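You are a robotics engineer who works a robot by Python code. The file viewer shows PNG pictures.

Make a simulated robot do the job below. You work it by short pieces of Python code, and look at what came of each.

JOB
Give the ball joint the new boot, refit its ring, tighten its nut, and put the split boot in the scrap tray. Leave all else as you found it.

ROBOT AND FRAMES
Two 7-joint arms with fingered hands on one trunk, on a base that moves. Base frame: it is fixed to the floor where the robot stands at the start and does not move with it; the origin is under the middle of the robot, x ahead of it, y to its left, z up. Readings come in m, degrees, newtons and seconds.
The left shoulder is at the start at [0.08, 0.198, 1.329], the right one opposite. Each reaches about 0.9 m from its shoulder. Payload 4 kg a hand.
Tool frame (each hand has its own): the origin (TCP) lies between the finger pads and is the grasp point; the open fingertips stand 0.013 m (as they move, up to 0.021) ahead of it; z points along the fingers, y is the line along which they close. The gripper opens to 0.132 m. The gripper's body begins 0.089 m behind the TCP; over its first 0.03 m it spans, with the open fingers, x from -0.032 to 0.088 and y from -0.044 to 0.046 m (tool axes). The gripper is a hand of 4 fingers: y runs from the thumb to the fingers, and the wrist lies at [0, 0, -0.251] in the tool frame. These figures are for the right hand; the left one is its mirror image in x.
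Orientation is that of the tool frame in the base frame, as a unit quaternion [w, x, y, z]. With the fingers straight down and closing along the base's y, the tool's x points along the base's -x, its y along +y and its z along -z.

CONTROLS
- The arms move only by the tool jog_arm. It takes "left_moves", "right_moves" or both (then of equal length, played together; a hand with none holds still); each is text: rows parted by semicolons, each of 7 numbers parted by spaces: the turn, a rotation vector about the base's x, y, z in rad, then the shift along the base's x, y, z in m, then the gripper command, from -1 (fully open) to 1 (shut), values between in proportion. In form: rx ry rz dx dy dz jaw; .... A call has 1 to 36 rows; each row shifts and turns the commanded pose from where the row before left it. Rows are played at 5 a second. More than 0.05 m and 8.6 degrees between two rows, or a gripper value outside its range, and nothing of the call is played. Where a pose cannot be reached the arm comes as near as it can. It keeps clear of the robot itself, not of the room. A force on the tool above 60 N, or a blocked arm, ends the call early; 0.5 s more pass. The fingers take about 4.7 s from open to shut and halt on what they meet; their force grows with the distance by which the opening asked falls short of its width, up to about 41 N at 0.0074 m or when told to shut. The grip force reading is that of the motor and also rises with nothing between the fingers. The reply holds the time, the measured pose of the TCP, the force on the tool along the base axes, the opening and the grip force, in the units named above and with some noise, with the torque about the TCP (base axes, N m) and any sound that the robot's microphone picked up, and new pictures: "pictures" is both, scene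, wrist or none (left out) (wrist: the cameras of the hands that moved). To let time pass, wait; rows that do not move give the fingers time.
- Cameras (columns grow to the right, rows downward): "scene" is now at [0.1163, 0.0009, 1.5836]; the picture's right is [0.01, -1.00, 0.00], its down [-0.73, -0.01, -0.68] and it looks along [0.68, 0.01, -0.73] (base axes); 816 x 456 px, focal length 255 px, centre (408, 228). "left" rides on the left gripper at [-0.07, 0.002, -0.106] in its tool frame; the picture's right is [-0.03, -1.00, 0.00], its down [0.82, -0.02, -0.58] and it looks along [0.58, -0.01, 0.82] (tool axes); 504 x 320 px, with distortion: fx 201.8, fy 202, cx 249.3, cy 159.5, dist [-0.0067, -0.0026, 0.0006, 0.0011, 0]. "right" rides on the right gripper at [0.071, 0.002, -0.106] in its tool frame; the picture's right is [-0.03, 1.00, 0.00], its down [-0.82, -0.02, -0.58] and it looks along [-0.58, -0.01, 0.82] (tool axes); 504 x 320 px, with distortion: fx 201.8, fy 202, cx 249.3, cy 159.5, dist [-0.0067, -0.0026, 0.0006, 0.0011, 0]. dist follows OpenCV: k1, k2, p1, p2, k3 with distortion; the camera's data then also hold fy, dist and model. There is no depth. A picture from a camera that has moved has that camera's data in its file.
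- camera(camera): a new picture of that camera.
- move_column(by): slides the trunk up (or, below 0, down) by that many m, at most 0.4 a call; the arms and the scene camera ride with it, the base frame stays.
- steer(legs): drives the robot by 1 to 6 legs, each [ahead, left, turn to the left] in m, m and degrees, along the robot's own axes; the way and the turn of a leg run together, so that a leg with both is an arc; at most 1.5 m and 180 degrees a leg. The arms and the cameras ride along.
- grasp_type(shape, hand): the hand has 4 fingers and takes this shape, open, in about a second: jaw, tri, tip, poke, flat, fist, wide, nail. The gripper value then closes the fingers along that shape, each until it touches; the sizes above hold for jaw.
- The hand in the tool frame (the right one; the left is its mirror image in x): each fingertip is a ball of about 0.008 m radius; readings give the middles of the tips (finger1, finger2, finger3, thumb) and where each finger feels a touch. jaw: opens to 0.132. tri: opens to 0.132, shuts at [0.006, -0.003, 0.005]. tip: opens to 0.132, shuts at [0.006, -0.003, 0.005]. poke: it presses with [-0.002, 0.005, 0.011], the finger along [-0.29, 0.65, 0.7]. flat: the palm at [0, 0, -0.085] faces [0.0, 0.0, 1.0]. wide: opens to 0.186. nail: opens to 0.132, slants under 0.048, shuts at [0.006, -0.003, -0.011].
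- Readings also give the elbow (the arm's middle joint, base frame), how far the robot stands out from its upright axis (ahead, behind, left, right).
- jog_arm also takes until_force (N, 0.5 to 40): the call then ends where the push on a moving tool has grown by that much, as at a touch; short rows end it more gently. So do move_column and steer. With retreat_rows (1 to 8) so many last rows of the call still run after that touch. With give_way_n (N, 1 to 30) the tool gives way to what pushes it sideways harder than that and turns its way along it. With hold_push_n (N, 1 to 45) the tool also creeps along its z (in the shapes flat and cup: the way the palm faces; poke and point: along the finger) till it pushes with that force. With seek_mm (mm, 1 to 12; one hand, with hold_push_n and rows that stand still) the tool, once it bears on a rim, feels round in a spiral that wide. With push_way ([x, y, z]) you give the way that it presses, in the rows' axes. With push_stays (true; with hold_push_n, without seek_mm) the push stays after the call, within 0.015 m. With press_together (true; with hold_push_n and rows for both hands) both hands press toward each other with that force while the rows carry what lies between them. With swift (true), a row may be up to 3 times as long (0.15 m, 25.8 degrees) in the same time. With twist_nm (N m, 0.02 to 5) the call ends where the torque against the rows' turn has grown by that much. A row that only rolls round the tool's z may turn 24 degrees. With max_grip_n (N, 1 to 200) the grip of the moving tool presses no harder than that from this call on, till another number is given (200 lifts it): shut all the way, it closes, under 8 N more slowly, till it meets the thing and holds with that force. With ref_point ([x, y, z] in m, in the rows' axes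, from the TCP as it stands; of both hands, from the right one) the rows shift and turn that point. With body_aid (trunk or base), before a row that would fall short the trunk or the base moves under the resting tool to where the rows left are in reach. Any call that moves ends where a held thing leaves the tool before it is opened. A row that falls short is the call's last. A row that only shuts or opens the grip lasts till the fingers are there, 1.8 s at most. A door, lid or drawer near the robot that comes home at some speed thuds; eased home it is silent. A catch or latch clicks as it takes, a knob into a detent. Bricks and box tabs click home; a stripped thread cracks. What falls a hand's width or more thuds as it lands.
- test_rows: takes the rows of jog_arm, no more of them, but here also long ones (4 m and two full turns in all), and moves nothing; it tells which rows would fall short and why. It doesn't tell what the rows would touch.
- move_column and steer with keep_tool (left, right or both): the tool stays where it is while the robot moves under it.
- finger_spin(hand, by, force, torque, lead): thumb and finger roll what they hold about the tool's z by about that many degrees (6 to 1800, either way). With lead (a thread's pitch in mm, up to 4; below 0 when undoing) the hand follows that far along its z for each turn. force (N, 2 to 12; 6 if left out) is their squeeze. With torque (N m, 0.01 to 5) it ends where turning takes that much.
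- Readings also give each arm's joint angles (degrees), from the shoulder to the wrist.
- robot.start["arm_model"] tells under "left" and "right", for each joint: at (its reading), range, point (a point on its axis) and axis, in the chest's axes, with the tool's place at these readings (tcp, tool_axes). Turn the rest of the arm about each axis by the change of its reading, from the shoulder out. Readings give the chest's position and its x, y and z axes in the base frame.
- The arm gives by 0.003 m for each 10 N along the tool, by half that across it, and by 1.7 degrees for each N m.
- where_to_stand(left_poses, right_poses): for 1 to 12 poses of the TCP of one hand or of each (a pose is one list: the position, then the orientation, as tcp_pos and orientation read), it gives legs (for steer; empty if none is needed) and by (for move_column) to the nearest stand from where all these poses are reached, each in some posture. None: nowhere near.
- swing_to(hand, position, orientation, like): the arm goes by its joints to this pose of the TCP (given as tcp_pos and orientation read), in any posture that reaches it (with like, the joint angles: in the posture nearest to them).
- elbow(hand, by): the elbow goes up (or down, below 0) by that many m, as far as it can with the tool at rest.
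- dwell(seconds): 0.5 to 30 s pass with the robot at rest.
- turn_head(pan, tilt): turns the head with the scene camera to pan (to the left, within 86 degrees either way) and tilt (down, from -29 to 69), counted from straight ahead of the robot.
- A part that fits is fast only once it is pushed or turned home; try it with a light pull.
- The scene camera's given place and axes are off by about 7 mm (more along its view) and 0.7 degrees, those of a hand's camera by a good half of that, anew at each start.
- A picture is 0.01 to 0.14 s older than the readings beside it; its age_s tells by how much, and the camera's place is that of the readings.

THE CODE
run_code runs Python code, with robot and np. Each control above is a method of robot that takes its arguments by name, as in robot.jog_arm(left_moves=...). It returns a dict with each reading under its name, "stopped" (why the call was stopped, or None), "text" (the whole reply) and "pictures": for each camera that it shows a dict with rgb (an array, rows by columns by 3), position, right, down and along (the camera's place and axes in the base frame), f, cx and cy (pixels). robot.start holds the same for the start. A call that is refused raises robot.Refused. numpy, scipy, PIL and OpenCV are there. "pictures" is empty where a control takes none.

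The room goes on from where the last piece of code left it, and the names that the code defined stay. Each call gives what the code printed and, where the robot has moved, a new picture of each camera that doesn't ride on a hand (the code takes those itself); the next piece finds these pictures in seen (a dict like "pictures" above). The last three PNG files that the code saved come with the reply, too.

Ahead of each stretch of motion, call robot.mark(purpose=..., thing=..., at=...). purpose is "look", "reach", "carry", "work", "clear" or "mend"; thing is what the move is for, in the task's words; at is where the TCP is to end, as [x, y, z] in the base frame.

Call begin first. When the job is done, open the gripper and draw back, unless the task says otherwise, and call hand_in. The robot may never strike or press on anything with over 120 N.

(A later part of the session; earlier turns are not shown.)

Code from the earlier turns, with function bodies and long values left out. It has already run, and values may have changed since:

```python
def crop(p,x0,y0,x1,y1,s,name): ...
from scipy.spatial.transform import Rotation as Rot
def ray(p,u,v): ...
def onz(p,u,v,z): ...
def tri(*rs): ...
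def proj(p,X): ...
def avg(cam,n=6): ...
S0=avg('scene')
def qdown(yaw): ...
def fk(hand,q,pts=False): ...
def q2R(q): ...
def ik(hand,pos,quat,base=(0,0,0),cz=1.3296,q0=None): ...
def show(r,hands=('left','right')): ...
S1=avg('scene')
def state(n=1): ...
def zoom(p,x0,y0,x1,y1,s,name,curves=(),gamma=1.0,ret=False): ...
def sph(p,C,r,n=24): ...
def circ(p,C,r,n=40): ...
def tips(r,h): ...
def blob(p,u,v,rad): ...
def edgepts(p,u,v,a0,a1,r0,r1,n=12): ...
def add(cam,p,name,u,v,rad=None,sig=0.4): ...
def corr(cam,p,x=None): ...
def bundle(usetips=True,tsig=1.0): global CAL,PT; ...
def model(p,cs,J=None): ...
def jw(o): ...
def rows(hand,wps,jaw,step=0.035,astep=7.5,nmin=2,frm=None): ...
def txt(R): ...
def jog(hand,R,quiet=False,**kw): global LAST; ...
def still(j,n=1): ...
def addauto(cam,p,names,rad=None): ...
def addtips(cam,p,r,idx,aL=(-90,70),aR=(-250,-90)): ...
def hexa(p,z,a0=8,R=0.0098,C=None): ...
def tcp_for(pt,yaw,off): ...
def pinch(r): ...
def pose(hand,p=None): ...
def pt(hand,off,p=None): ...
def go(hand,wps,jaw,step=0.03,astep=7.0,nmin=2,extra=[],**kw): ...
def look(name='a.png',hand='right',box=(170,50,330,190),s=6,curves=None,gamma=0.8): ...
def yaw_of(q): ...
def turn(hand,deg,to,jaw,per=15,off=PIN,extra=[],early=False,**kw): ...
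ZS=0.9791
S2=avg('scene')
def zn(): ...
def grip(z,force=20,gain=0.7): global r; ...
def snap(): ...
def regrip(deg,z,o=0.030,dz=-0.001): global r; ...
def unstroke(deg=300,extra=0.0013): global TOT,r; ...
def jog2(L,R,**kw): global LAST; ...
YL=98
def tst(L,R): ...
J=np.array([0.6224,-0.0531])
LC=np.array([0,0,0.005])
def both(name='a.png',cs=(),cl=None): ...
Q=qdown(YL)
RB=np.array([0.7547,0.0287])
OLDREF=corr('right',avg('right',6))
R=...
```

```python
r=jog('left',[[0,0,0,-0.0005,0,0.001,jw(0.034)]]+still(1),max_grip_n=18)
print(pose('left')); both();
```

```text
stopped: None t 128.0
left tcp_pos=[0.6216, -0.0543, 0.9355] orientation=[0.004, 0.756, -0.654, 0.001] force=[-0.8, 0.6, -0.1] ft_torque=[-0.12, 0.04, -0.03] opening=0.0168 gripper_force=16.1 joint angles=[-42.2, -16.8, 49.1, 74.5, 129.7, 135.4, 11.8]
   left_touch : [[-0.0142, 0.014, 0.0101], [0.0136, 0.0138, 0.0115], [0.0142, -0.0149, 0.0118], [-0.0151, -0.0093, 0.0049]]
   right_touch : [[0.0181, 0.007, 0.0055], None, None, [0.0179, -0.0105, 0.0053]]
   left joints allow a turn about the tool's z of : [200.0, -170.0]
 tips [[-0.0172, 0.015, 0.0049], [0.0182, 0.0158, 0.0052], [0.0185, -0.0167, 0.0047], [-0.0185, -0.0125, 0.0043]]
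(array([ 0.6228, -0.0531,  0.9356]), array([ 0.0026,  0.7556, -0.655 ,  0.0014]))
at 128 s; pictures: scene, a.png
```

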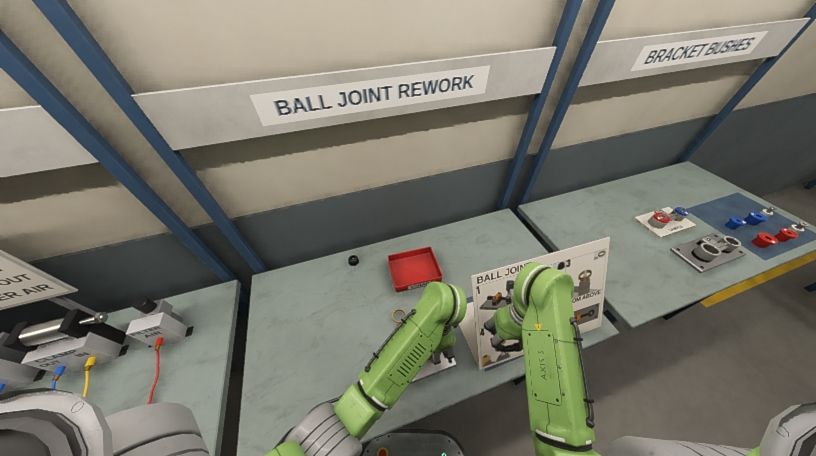

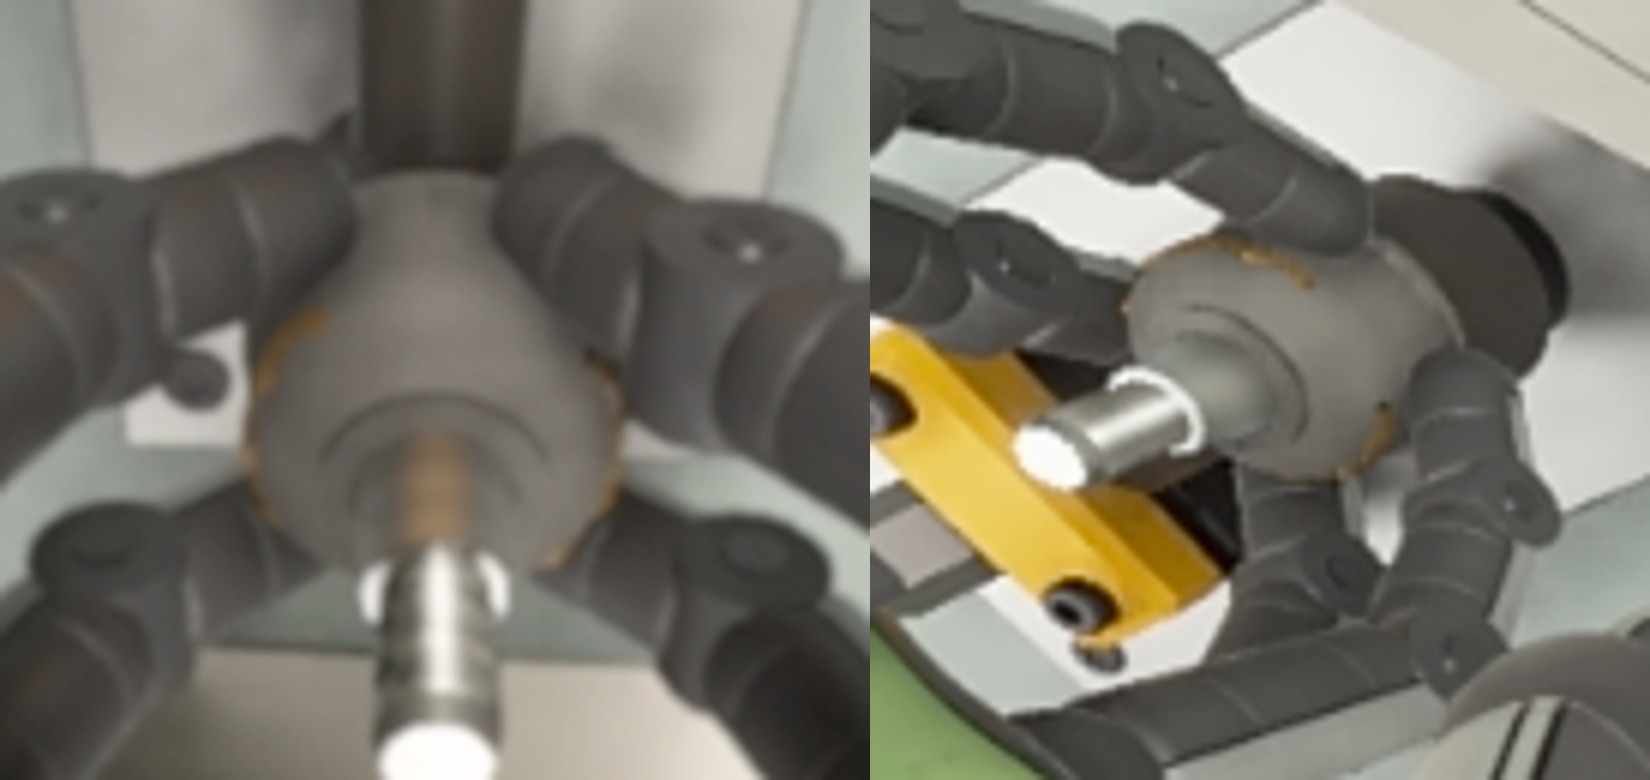

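```python
BOOT_POSE=pose('left')
robot.mark(purpose='work',thing='split boot',at=[*J,0.955])
r=jog('left',[[0,0,0,0,0,0.002,1]]*3+[[0,0,0,0,0,0.003,1]]*4,until_force=35,max_grip_n=24)
print(pose('left')); both();
```

```text
stopped: None t 129.9
left tcp_pos=[0.6224, -0.0531, 0.9543] orientation=[0.001, 0.756, -0.654, 0.001] force=[-0.4, 0.2, -0.5] ft_torque=[-0.02, -0.03, 0.0] opening=0.015 gripper_force=24.0 joint angles=[-42.3, -17.9, 52.9, 74.0, 126.3, 139.9, 8.6]
   left_touch : [[-0.015, 0.0137, 0.0118], [0.015, 0.0145, 0.0088], [0.0157, -0.0125, 0.0091], [-0.0157, -0.0094, 0.0054]]
   right_touch : [[0.0184, 0.0075, 0.0052], None, None, [0.0182, -0.0102, 0.0051]]
   left joints allow a turn about the tool's z of : [190.0, -180.0]
   heard : pop
 tips [[-0.0187, 0.014, 0.0036], [0.0179, 0.0152, 0.0049], [0.018, -0.0144, 0.0041], [-0.0199, -0.0109, 0.0033]]
(array([ 0.624 , -0.052 ,  0.9543]), array([ 0.0011,  0.7564, -0.6541,  0.0006]))
at 130 s; pictures: scene, a.png
```

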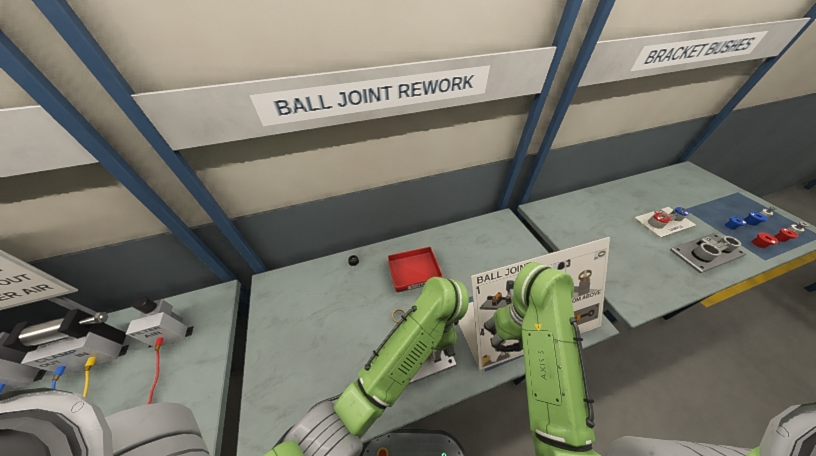

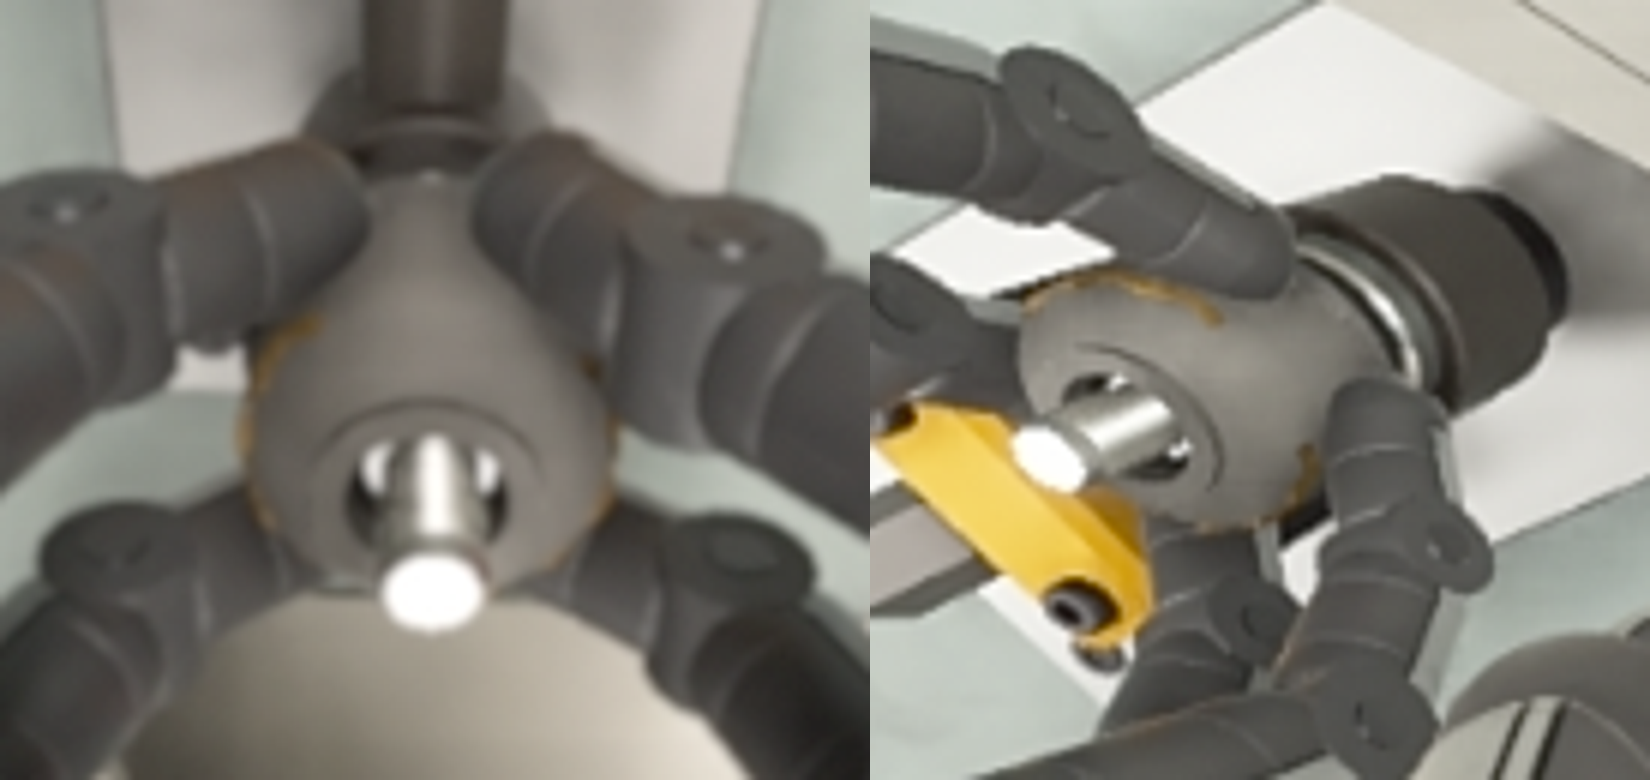

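```python
T=np.array([0.910,-0.025]); QT=qdown(95)
R1_=[[0,0,0,-0.0008,-0.0006,0.010,1],[0,0,0,0,0,0.014,1],[0,0,0,0,0,0.016,1]]
a,q=pose('left'); a1=a+np.sum(np.array(R1_)[:,3:6],0)
R=R1_+rows('left',[([*J,1.012],Q),([J[0]+0.025,J[1]+0.005,1.022],Q),([0.78,-0.03,1.0],Q),([T[0]-0.02,T[1],0.955],QT),([*T,0.925],QT)],1,step=0.032,frm=(a1,q))
t=robot.test_rows(left_moves=txt(R+[[0,0,0,0,0,-0.043,1]]))['text'];print(t[:300])
if t.startswith('every'):
    robot.mark(purpose='carry',thing='split boot',at=[*T,0.882])
    r=jog('left',R,max_grip_n=16); print(pose('left'))
    Lt=look('a.png','left',(0,0,504,320),2.5,lambda p:[proj(p,[PT[n] for n in('tFL','tFR','tNL','tNR')])]); BARE=look('b.png','right',(10,35,140,165),7)
```

```text
every row is in reach
left fingertips at the last pose, as now bent (base frame): [[0.892, -0.009, 0.877], [0.894, -0.045, 0.876], [0.923, -0.042, 0.877], [0.917, -0.005, 0.878]]
stopped: None t 133.8
left tcp_pos=[0.9079, -0.0255, 0.9235] orientation=[0.001, 0.737, -0.676, -0.001] force=[0.6, 0.4, -0.5] ft_torque=[0.0, -0.02, 0.02] opening=0.0142 gripper_force=15.5 joint angles=[-16.8, 42.2, 15.2, 28.7, 147.4, 103.9, 1.2]
   left_touch : [[-0.0147, 0.014, 0.0107], [0.014, 0.0141, 0.0099], [0.015, -0.0138, 0.0094], [-0.015, -0.0092, 0.0056]]
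   right_touch : [[0.0182, 0.0072, 0.0054], None, None, [0.0186, -0.0092, 0.0049]]
   left joints allow a turn about the tool's z of : [180.0, -170.0]
 tips [[-0.0176, 0.0142, 0.0045], [0.0179, 0.0152, 0.0049], [0.0179, -0.0151, 0.0038], [-0.0196, -0.0111, 0.0037]]
(array([ 0.9097, -0.0256,  0.924 ]), array([ 0.0005,  0.7374, -0.6755,  0.0005]))
at 134 s; pictures: scene, a.png, b.png
```

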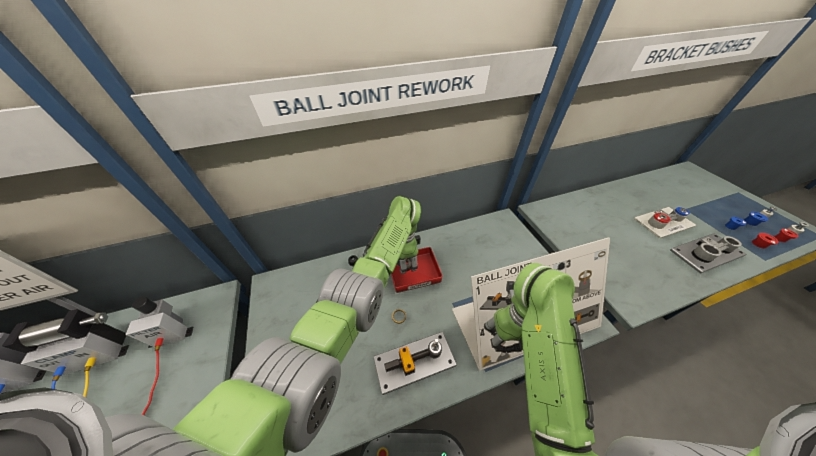

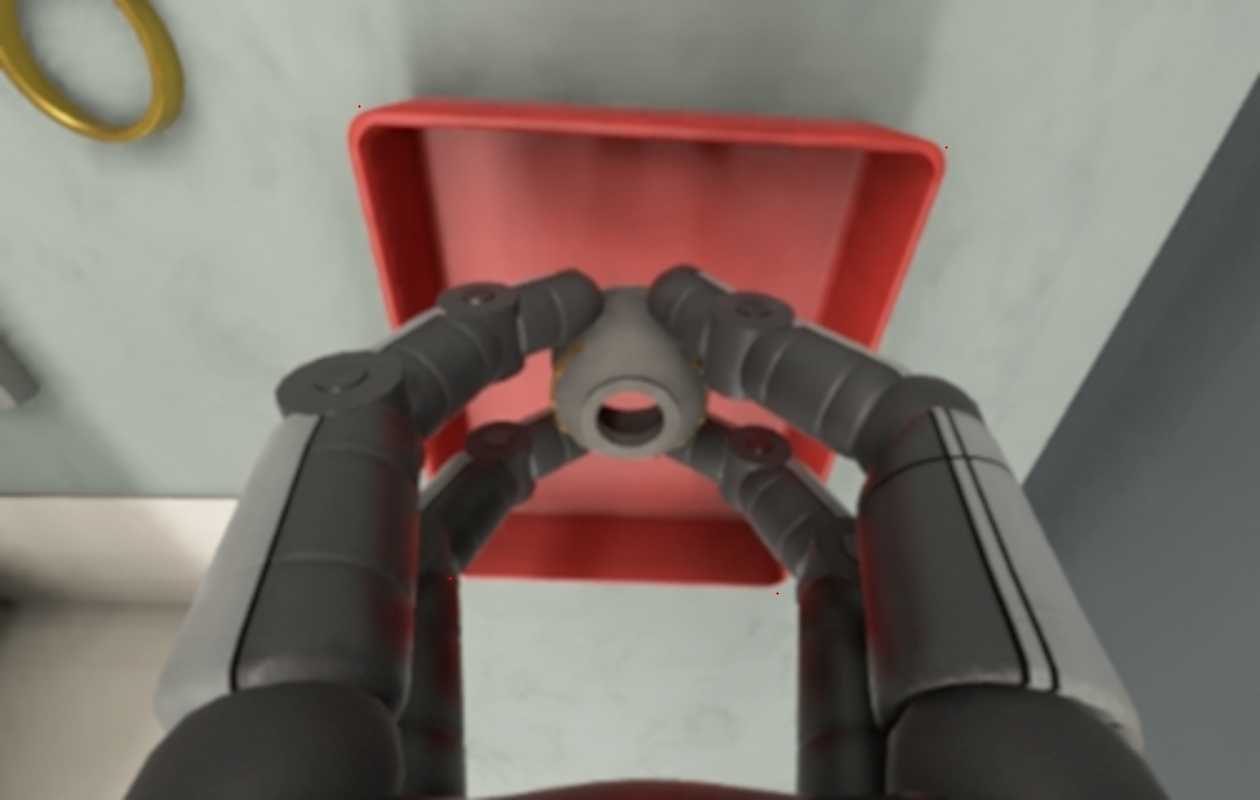

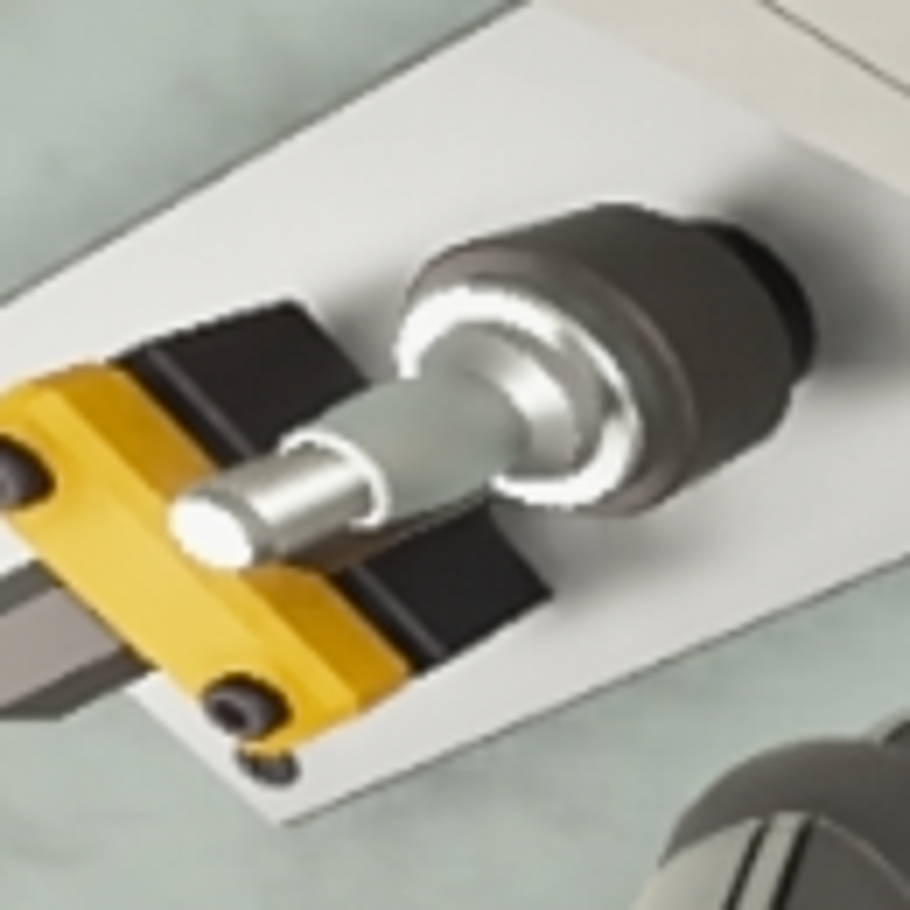

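```python
r=jog('left',[[0,0,0,0,0,-0.005,1]]*8+[[0,0,0,0,0,-0.002,1]]*4,until_force=3); print(pose('left'))
robot.mark(purpose='clear',thing='split boot',at=[*T,0.93])
r=jog('left',[[0,0,0,0,0,0,jw(0.042)]]); print(pose('left'))
look('a.png','left',(100,40,400,260),3)
S0c=corr('scene',S0);S1c=corr('scene',S1);S2c=corr('scene',S2)
for p,uv in ((S0c,(377.3,189)),(S1c,(353,259.3)),(S2c,(353,259.3))):
    u=blob(p,*uv,8); print(u,onz(p,*u,0.873))
```

```text
stopped: stopped in row 12 (left hand): the force on the tool changed by as much as was asked; the commanded pose now lies on the row's line, as far along as the tool got t 136.9
left tcp_pos=[0.909, -0.0262, 0.8778] orientation=[0.0, 0.737, -0.676, 0.0] force=[-0.5, 0.0, 0.8] ft_torque=[-0.01, 0.01, 0.07] opening=0.0144 gripper_force=10.8 joint angles=[-16.9, 54.2, -1.0, 21.2, 154.2, 88.4, 7.8]
   left_touch : [[-0.0155, 0.0141, 0.0115], [0.0146, 0.0125, 0.0077], [0.0151, -0.0138, 0.0099], [-0.0172, -0.0099, 0.006]]
   right_touch : [[0.0182, 0.007, 0.0049], None, None, [0.0183, -0.0107, 0.005]]
   left joints allow a turn about the tool's z of : [180.0, -160.0]
   stopped in row 12 (left hand) : the force on the tool changed by as much as was asked; the commanded pose now lies on the row's line, as far along as the tool got
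 tips [[-0.0183, 0.0147, 0.0053], [0.0179, 0.0152, 0.0049], [0.0179, -0.0155, 0.0049], [-0.0213, -0.0115, 0.0046]]
(array([ 0.9103, -0.0268,  0.878 ]), array([ 0.0005,  0.7368, -0.6761, -0.0002]))
stopped: None t 139.2
left tcp_pos=[0.9085, -0.0261, 0.8781] orientation=[0.001, 0.737, -0.676, 0.0] force=[0.1, -0.3, 1.1] ft_torque=[-0.01, 0.05, 0.0] opening=0.0428 gripper_force=0.2 joint angles=[-16.8, 54.3, -1.0, 21.1, 154.2, 88.5, 7.8]
   left_mean force : [-0.35, 0.14, 1.59]
   left_touch : [[-0.0184, 0.0266, 0.0148], [0.0181, 0.0293, 0.0147], None, None]
   right_mean force : [-0.1, 0.06, -0.02]
   right_touch : [[0.0179, 0.0063, 0.0051], None, None, [0.0177, -0.0101, 0.0048]]
   left joints allow a turn about the tool's z of : [180.0, -160.0]
 tips [[-0.0175, 0.0282, 0.0047], [0.0172, 0.0296, 0.0052], [0.0184, -0.0284, 0.0049], [-0.0185, -0.0294, 0.0058]]
(array([ 0.9098, -0.0266,  0.8784]), array([ 0.0009,  0.7369, -0.676 , -0.0009]))
(np.float64(377.2786394557823), np.float64(188.20979591836735)) [1.0017 0.1609 0.873 ]
(np.float64(352.8615034881963), np.float64(259.4687034277199)) [0.9974 0.1601 0.873 ]
(np.float64(353.14400437039063), np.float64(260.31291996722206)) [0.9973 0.1599 0.873 ]
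at 139 s; pictures: scene, a.png
```

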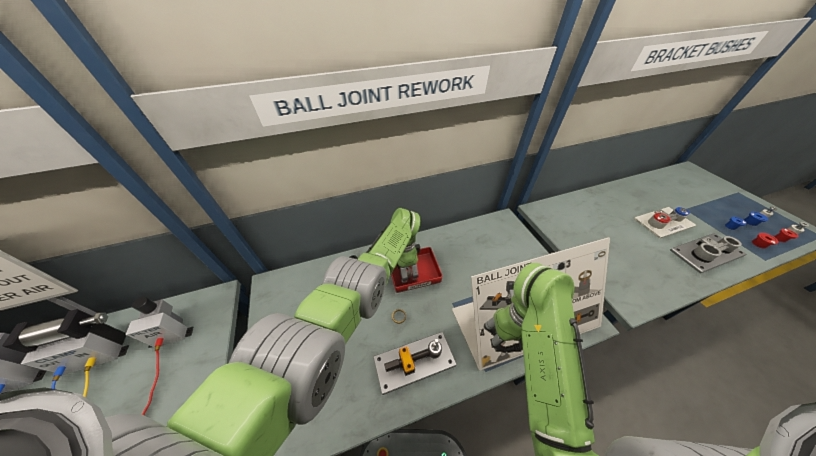

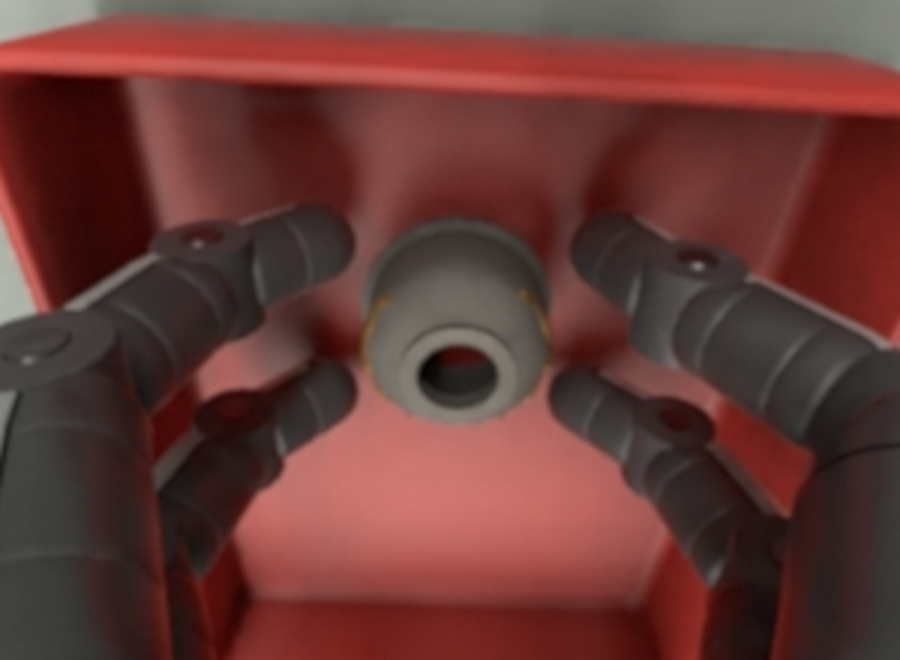

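```python
NB=np.array([0.9975,0.160])
print('back edge',onz(Lt,1025/2.5,485/2.5,0.862),onz(Lt,1255/2.5,80/2.5,0.862),onz(S1c,350,249.5,0.862))
print('label',tri(ray(S0c,321,46),ray(S1c,262,124)))
# wall line (grey/beige boundary) from two views
def plane(p,a,b):
    o,d1=ray(p,*a);_,d2=ray(p,*b);n=np.cross(d1,d2);return o,n/np.linalg.norm(n)
def vedge(p,u,v0,v1):
    g=np.array(p['rgb'],float)[v0:v1,u-3:u+4,0].mean(1);k=np.argmin(np.diff(g));return (u,v0+k+.5)
A,B=vedge(S0,310,105,145),vedge(S0,520,100,135);C=vedge(S1,370,165,215);print(A,B,C)
o,n=plane(S0c,A,B);o2,d=ray(S1c,*C);print('wall',o2+d*((o-o2)@n)/(d@n))
def qt(yaw,tilt,dirdeg=-9):
    ax=np.array([np.sin(np.radians(dirdeg)),-np.cos(np.radians(dirdeg)),0])
    x,y,z,w=(Rot.from_rotvec(ax*np.radians(tilt))*q2R(qdown(yaw))).as_quat(); return [w,x,y,z]
for tilt in (0,2,3,4,6):
    QN=qt(98,tilt)
    R=rows('left',[([*T,0.92],QT),([T[0]+0.015,T[1]+0.03,0.94],QT),([NB[0]-0.01,NB[1]-0.02,0.935],QN),([*NB,0.92],QN),([*NB,0.876],QN)],jw(0.046),step=0.03,frm=pose('left'))
    print(tilt,q2R(QN).apply([0,0,1]),robot.test_rows(left_moves=txt(R))['text'].split('left fingertips')[0])
```

```text
back edge [ 1.097  -0.0992  0.862 ] [1.0749 0.0541 0.862 ] [1.056  0.1703 0.862 ]
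label (array([1.0657, 0.2907, 1.3764]), [np.float64(0.0006682005686745512), np.float64(0.0006682005686744608)])
(310, np.float64(130.5)) (520, np.float64(116.5)) (370, np.float64(186.5))
wall [1.1353 0.0565 1.0946]
0 [ 0.  0. -1.] left hand would fall short: row 11, 12 (row 11: the arm is stretched; short by 0.028 m and 0.0 degrees; the last pose is in reach with the trunk moved by -0.05 m; with body_aid the robot looks for a place from which the rows are in reach)

2 [ 0.0345 -0.0055 -0.9994] left hand would fall short: row 11, 12 (row 11: the arm is stretched; short by 0.01 m and 0.0 degrees; the last pose is in reach with the trunk moved by -0.05 m; with body_aid the robot looks for a place from which the rows are in reach)

3 [ 0.0517 -0.0082 -0.9986] left hand would fall short: row 12 (row 12: the arm is stretched; short by 0.015 m and 0.0 degrees; the last pose is in reach with the trunk moved by -0.05 m; with body_aid the robot looks for a place from which the rows are in reach)

4 [ 0.0689 -0.0109 -0.9976] every row is in reach

6 [ 0.1032 -0.0164 -0.9945] every row is in reach
at 139 s; pictures: scene
```

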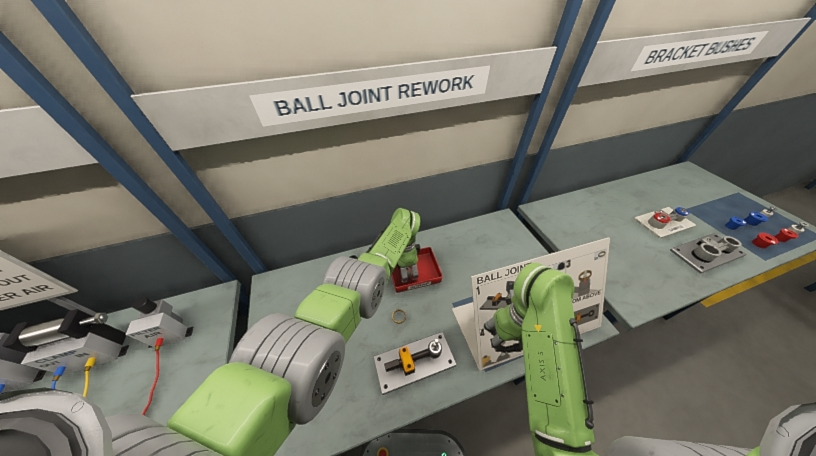

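```python
QN=qt(98,5)
robot.mark(purpose='reach',thing='new boot',at=[*NB,0.878])
R=rows('left',[([*T,0.925],QT),([T[0]+0.015,T[1]+0.03,0.945],QT),([NB[0]-0.012,NB[1]-0.025,0.938],QN),([*NB,0.922],QN)],jw(0.047),step=0.026,frm=pose('left'))
r=jog('left',R); print(pose('left'))
def bootm(p,C,z0): return [circ(p,[*C,z0+0.027],0.0105),circ(p,[*C,z0+0.027],0.007),circ(p,[*C,z0+0.001],0.0195)]
LN=look('a.png','left',(170,70,330,200),7,lambda p:bootm(p,NB,0.862),0.5)
```

```text
stopped: None t 142.3
left tcp_pos=[0.9957, 0.1602, 0.9208] orientation=[-0.025, 0.753, -0.657, 0.039] force=[0.1, 0.5, -0.5] ft_torque=[-0.01, 0.01, -0.01] opening=0.0472 gripper_force=0.1 joint angles=[3.1, 43.5, 13.1, 28.8, 151.0, 95.9, -12.3]
   right_touch : [[0.0177, 0.0065, 0.0054], None, None, [0.0183, -0.0097, 0.0048]]
   left joints allow a turn about the tool's z of : [160.0, -180.0]
 tips [[-0.0177, 0.032, 0.005], [0.018, 0.0309, 0.0051], [0.0177, -0.0308, 0.0052], [-0.0178, -0.0312, 0.0051]]
(array([0.9983, 0.1606, 0.9222]), array([-0.0248,  0.7532, -0.6562,  0.0386]))
at 142 s; pictures: scene, a.png
```

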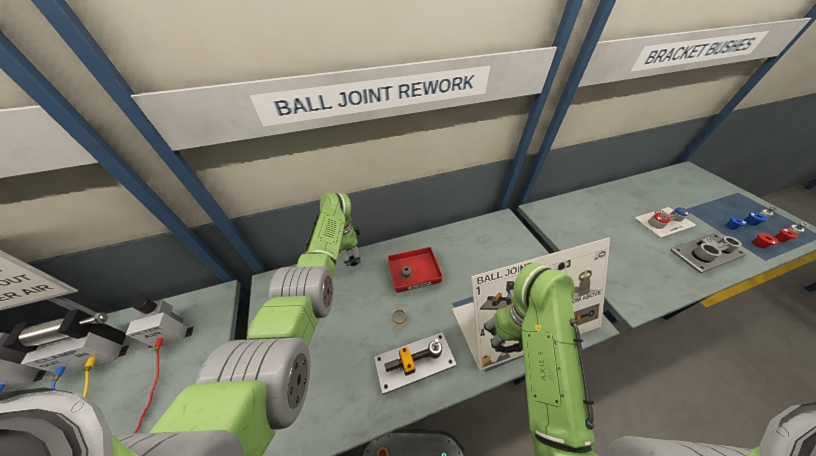

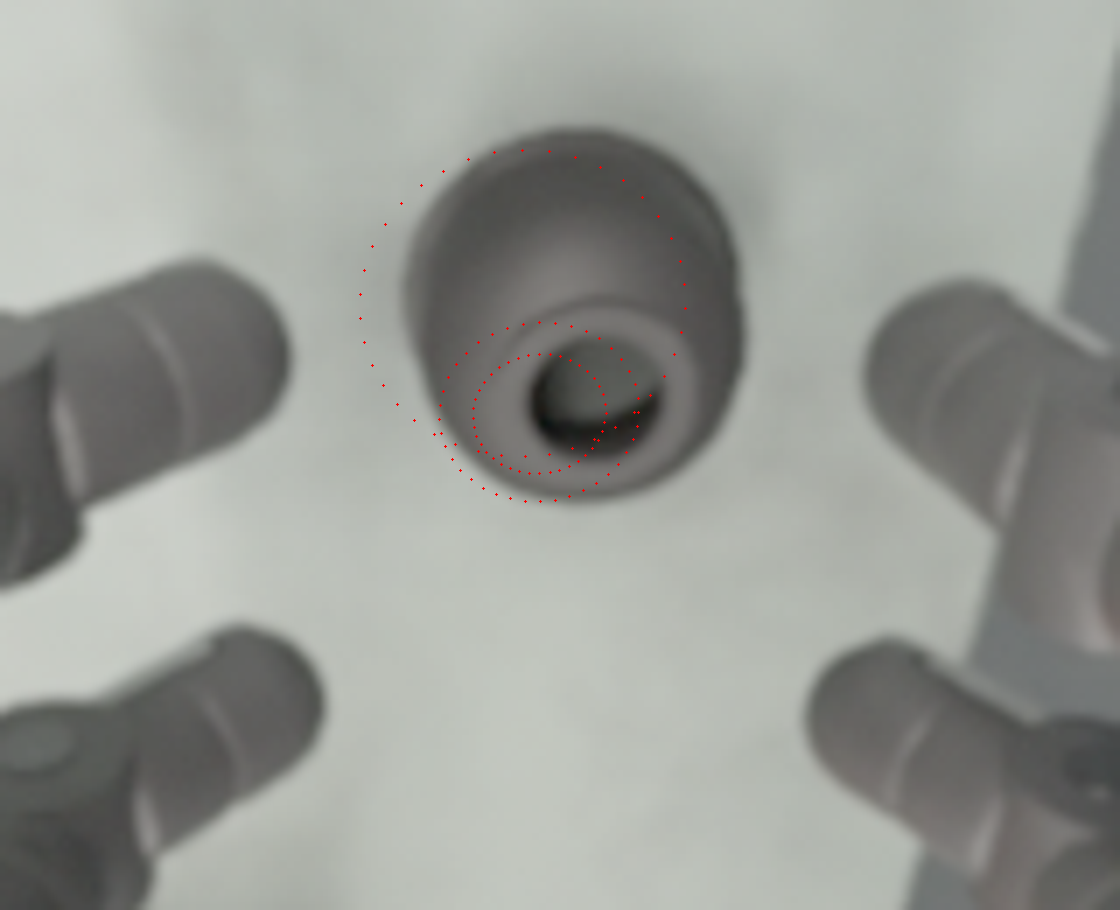

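```python
X=onz(LN,170+598/7-.5,70+398/7-.5,0.889);print(X); NB=X[:2]+[0,0.0003]
for tilt in (5,5.5,6,6.5,7):
    QN=qt(98,tilt); gN=np.array([*NB,0.8735])-q2R(QN).apply(LC)
    R=rows('left',[(gN+[0,0,0.03],QN),(gN,QN)],jw(0.047),step=0.008,frm=pose('left'))
    t=robot.test_rows(left_moves=txt(R+[[0,0,0,0.002,0,0,jw(0.047)]]))['text'].split('left fingertips')[0];print(tilt,t)
    if t.startswith('every'): break
robot.mark(purpose='reach',thing='new boot',at=list(gN))
r=jog('left',R,until_force=5); print(gN,pose('left'))
LN2=look('a.png','left',(170,80,330,210),7,lambda p:bootm(p,NB,0.862),0.5)
```

```text
[1.0033 0.1628 0.889 ]
5 left hand would fall short: row 7 (row 7: the arm is stretched; short by 0.005 m and 0.0 degrees; the last pose is in reach with the trunk moved by -0.15 m; with body_aid the robot looks for a place from which the rows are in reach)

5.5 left hand would fall short: row 8 (row 8: the arm is stretched; short by 0.004 m and 0.0 degrees; the last pose is in reach with the trunk moved by -0.15 m; with body_aid the robot looks for a place from which the rows are in reach)

6 every row is in reach

stopped: None t 144.7
left tcp_pos=[1.0022, 0.1641, 0.8767] orientation=[-0.027, 0.753, -0.656, 0.043] force=[-0.3, 0.4, 2.2] ft_torque=[0.02, 0.05, -0.02] opening=0.0472 gripper_force=0.1 joint angles=[3.5, 61.3, -8.9, 18.4, 158.6, 76.5, -5.2]
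   left_touch : [[-0.0227, 0.0325, 0.0137], None, None, None]
   right_touch : [[0.0189, 0.0068, 0.0045], None, None, [0.0178, -0.0096, 0.0052]]
   left joints allow a turn about the tool's z of : [160.0, -170.0]
 tips [[-0.0177, 0.032, 0.005], [0.018, 0.0309, 0.0051], [0.0177, -0.0308, 0.0052], [-0.0178, -0.0312, 0.0051]]
[1.0027 0.1631 0.8785] (array([1.0036, 0.1634, 0.8787]), array([-0.0274,  0.7535, -0.6554,  0.0434]))
at 145 s; pictures: scene, a.png
```

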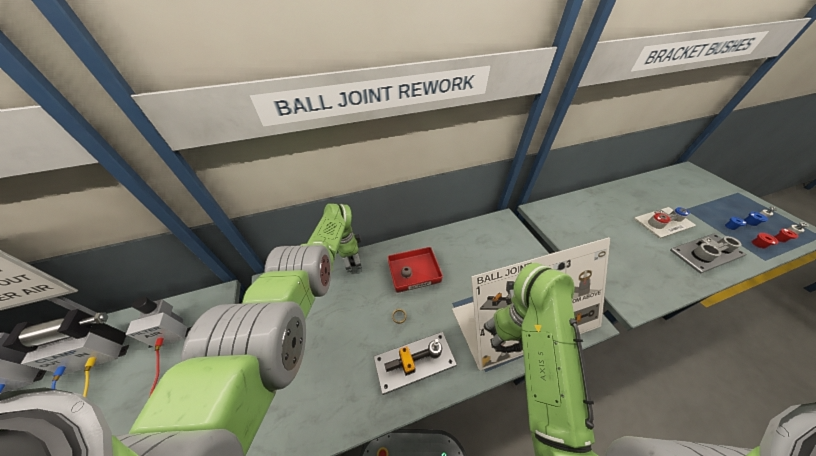

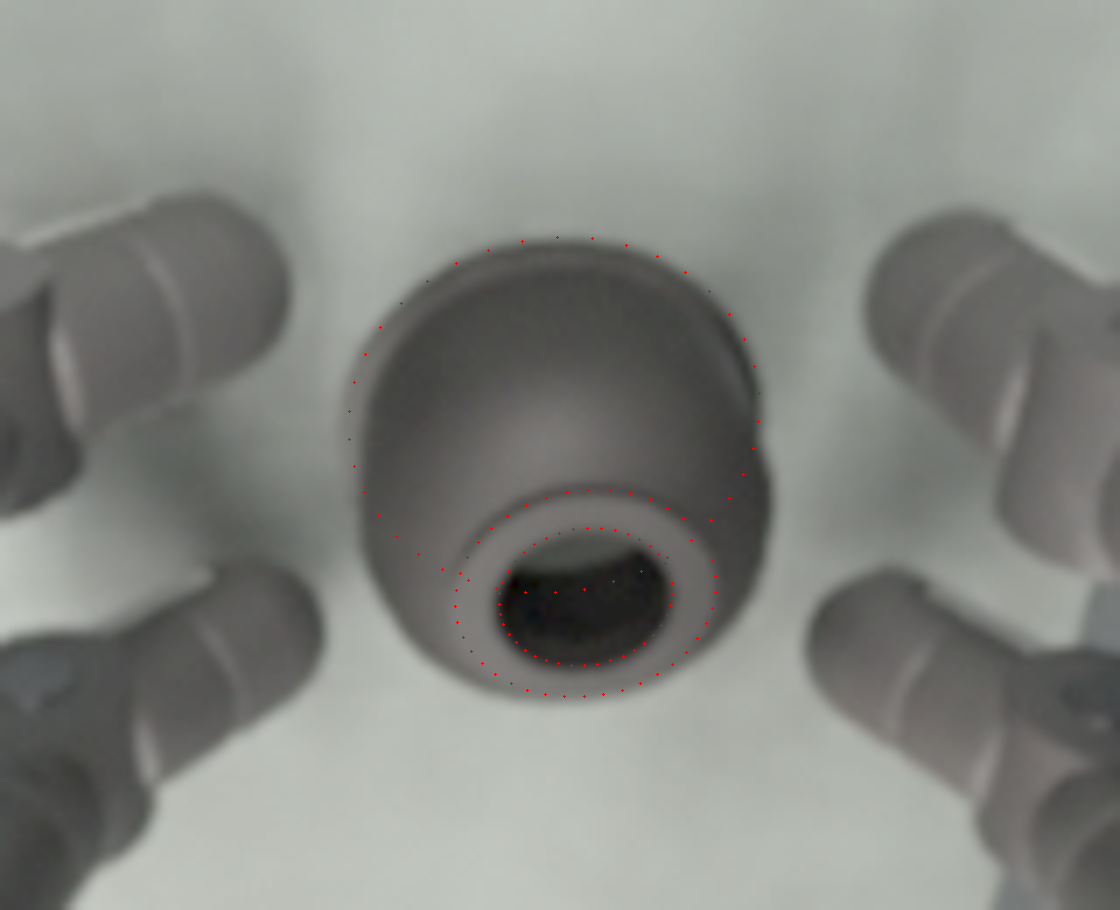

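```python
r=jog('left',[[0,0,0,-0.0006,-0.0003,0.0003,jw(0.032)]]+still(1),max_grip_n=20); print(pose('left'))
NBG=pose('left')
LN3=look('a.png','left',(170,80,330,210),7,lambda p:bootm(p,NB,0.862),0.5)
```

```text
stopped: None t 146.3
left tcp_pos=[1.0013, 0.1634, 0.8775] orientation=[-0.027, 0.753, -0.656, 0.044] force=[0.2, -0.2, -0.1] ft_torque=[0.02, -0.02, -0.01] opening=0.0252 gripper_force=20.1 joint angles=[3.5, 60.1, -8.7, 20.4, 158.2, 77.6, -5.6]
   left_touch : [[-0.0153, 0.0117, 0.0039], [0.0136, 0.0089, 0.0038], [0.0146, -0.0105, 0.003], [-0.0155, -0.0131, 0.0035]]
   right_touch : [[0.0179, 0.0067, 0.0048], None, None, [0.0179, -0.0094, 0.0057]]
   left joints allow a turn about the tool's z of : [160.0, -170.0]
 tips [[-0.0177, 0.0153, 0.0029], [0.0179, 0.012, 0.0022], [0.0179, -0.0127, 0.0019], [-0.0199, -0.0158, 0.0037]]
(array([1.0037, 0.1626, 0.877 ]), array([-0.0274,  0.7538, -0.6551,  0.0441]))
at 146 s; pictures: scene, a.png
```

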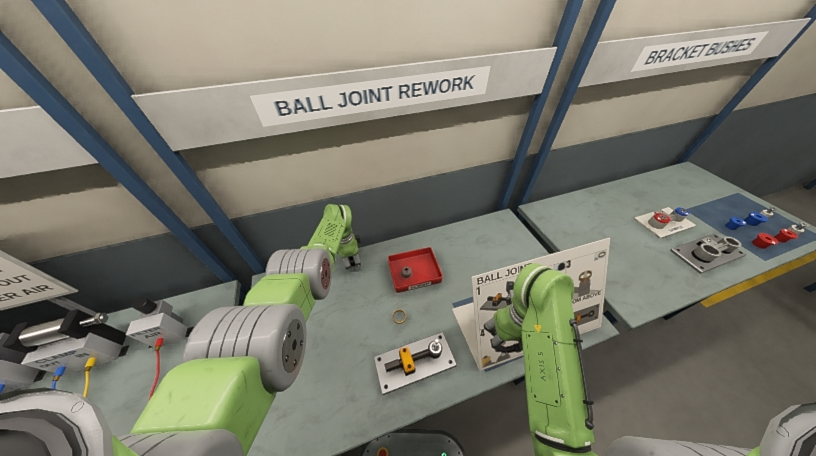

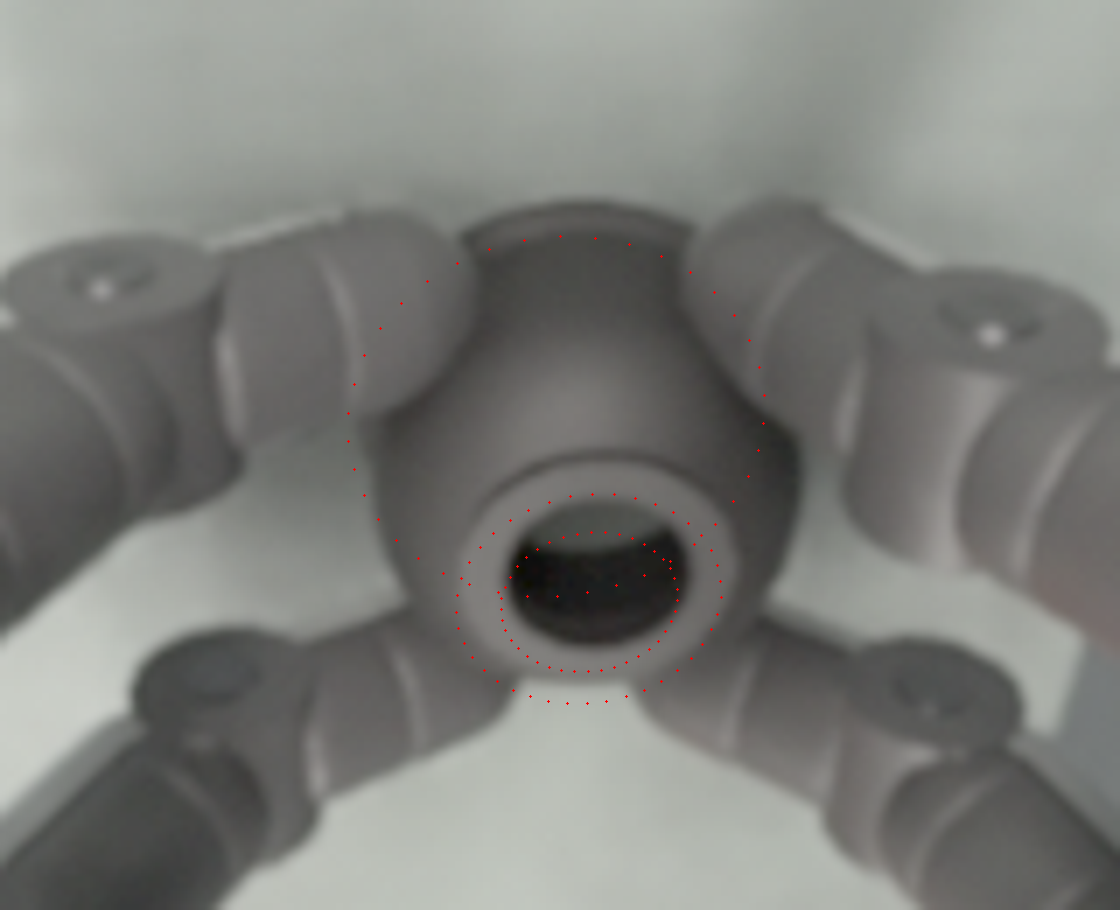

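```python
QB=NBG[1]
BO=q2R(QB).inv().apply(onz(LN3,170+599/7-.5,80+573/7-.5,0.8898)-[0,0,0.0135]-NBG[0]); print(BO)  # boot middle in tool
gB=np.array([*J,1.004])-q2R(QB).apply(BO)
robot.mark(purpose='carry',thing='new boot',at=list(gB-[0,0,0.068]))
a=NBG[0]
R=rows('left',[(a+[-0.003,0,0.025],QB),(a+[-0.04,-0.015,0.065],QB),([0.76,0.03,1.005],QB),(gB+[0.03,0.018,0.008],QB),(gB,QB)],1,step=0.032,frm=pose('left'))
t=robot.test_rows(left_moves=txt(R+[[0,0,0,0,0,-0.04,1]]*2))['text'];print(t[:200])
if t.startswith('every'):
    r=jog('left',R); print(gB,pose('left'))
    def bootw(p,a,q,BO=BO,ax=None):
        C=a+q2R(q).apply(BO); return bootm(p,C[:2],C[2]-0.0135)
    a,q=pose('left')
    LB=look('a.png','left',(170,70,330,200),7,lambda p:bootw(p,a,q),0.5)
    RBc=look('b.png','right',(0,40,140,180),7,lambda p:bootw(p,a,q)+[circ(p,[*J,ZS],0.0042)],0.5)
```

```text
[-0.0043 -0.0001  0.0005]
every row is in reach
left fingertips at the last pose, as now bent (base frame): [[0.6, -0.041, 0.921], [0.609, -0.076, 0.923], [0.634, -0.073, 0.926], [0.632, -0.035, 0.924]]
stopped: None t 150.4
left tcp_pos=[0.619, -0.0575, 1.0053] orientation=[-0.029, 0.753, -0.656, 0.044] force=[-0.3, 0.2, -0.8] ft_torque=[0.01, -0.02, 0.0] opening=0.0249 gripper_force=19.7 joint angles=[-46.2, -16.7, 50.9, 84.9, 109.6, 154.1, -1.5]
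   left_touch : [[-0.0154, 0.0117, 0.004], [0.0138, 0.009, 0.0045], [0.0131, -0.011, 0.0038], [-0.0155, -0.0135, 0.0031]]
   right_touch : [[0.0184, 0.007, 0.0046], None, None, [0.0179, -0.0099, 0.0048]]
   left joints allow a turn about the tool's z of : [190.0, -180.0]
 tips [[-0.0177, 0.0153, 0.0029], [0.0179, 0.012, 0.0022], [0.0179, -0.0127, 0.0019], [-0.0199, -0.0158, 0.0037]]
[ 0.6229 -0.0574  1.0047] (array([ 0.6215, -0.0582,  1.0061]), array([-0.028 ,  0.7536, -0.6553,  0.044 ]))
at 150 s; pictures: scene, a.png, b.png
```

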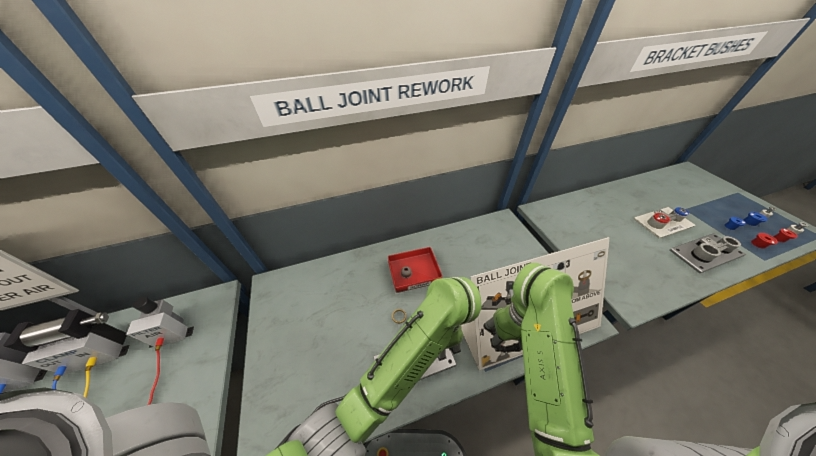

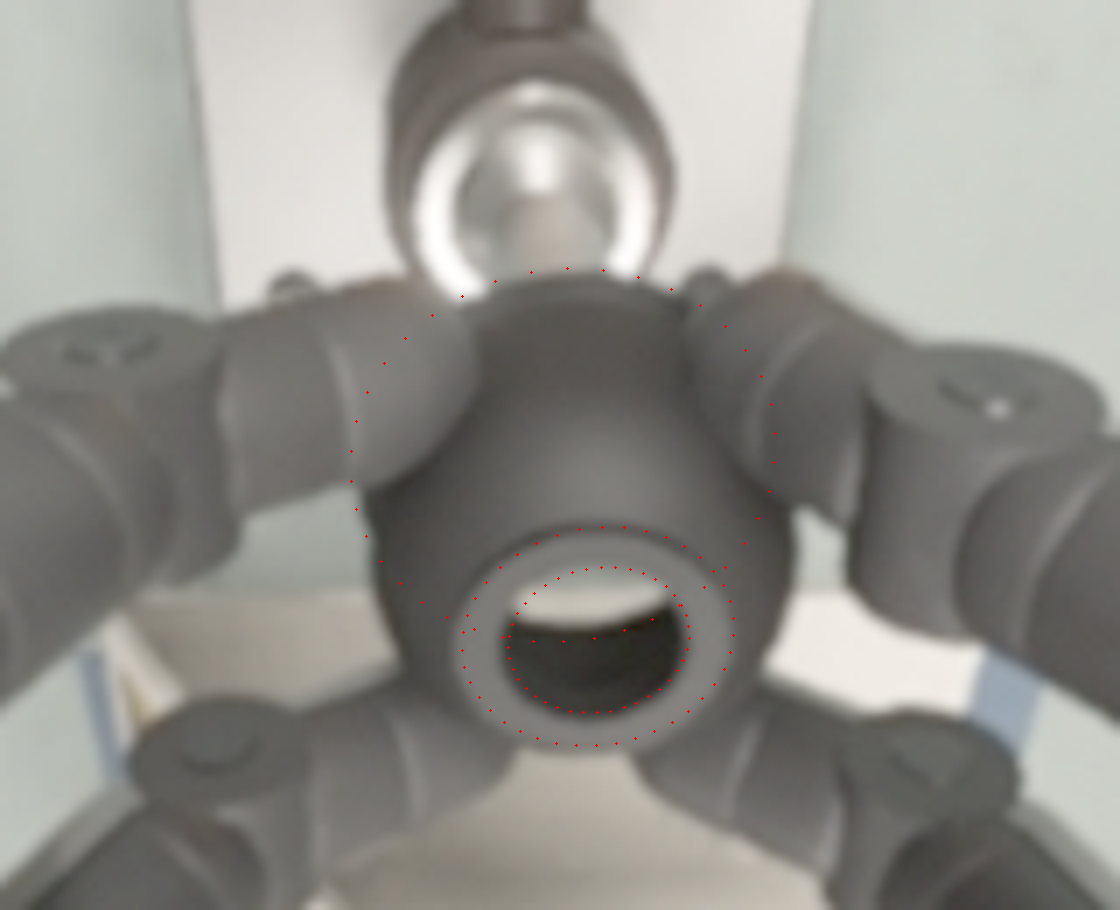

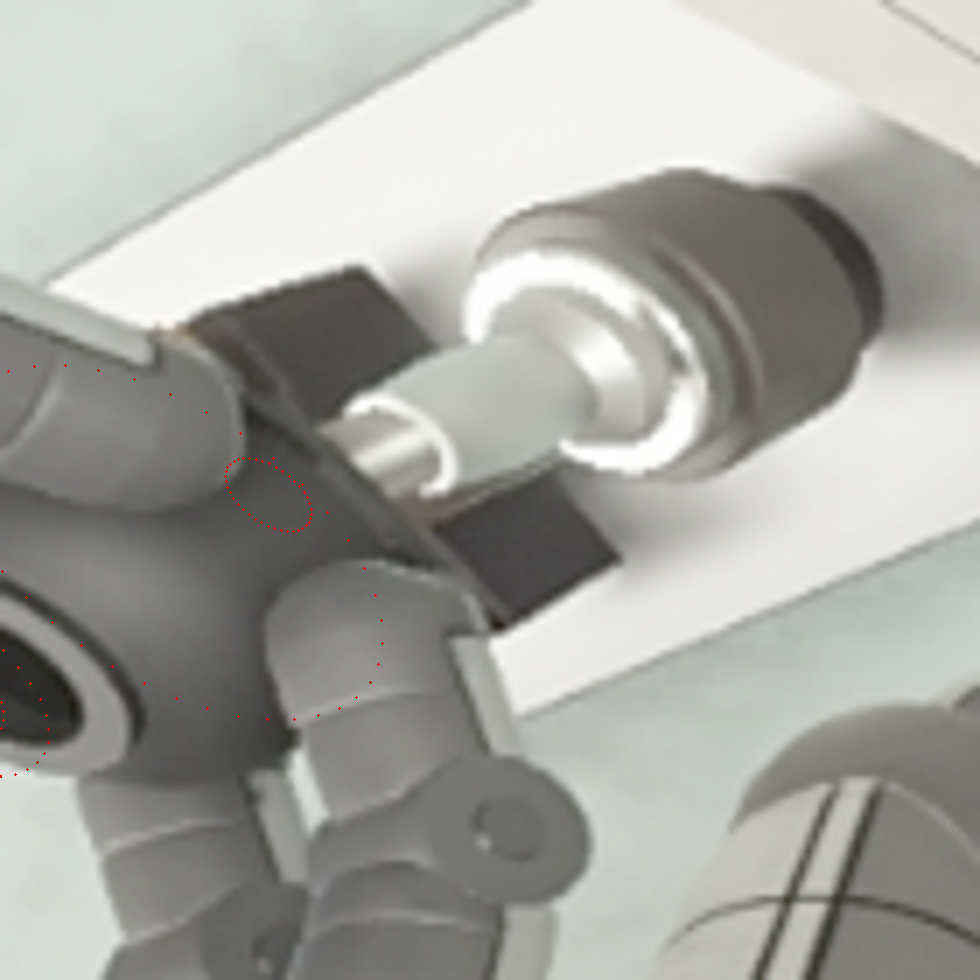

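```python
BO=np.array([-0.0017,-0.0002,0.003])
def bootm(p,C,z0,H=0.024): return [circ(p,[*C,z0+H],0.011),circ(p,[*C,z0+H],0.0075),circ(p,[*C,z0+0.001],0.020)]
def bootw(p,a,q):
    C=a+q2R(q).apply(BO); return bootm(p,C[:2],C[2]-0.012)
a,q=pose('left'); print(a+q2R(q).apply(BO))
lt=a+q2R(q).apply(r['left_fingertips'])
zoom(LB,170,70,330,200,6,'a.png',bootw(LB,a,q),0.5)
zoom(RBc,0,40,140,180,7,'b.png',bootw(RBc,a,q)+[sph(RBc,c,0.008) for c in lt]+[circ(RBc,[*J,0.9615],0.0067)],0.5)
zoom(OLDREF,10,35,140,165,7,'c.png',bootm(OLDREF,J,0.9235)+[circ(OLDREF,[*J,ZS],0.0042)],0.7);
```

```text
[ 0.6218 -0.0566  1.0031]
at 150 s; pictures: a.png, b.png, c.png
```

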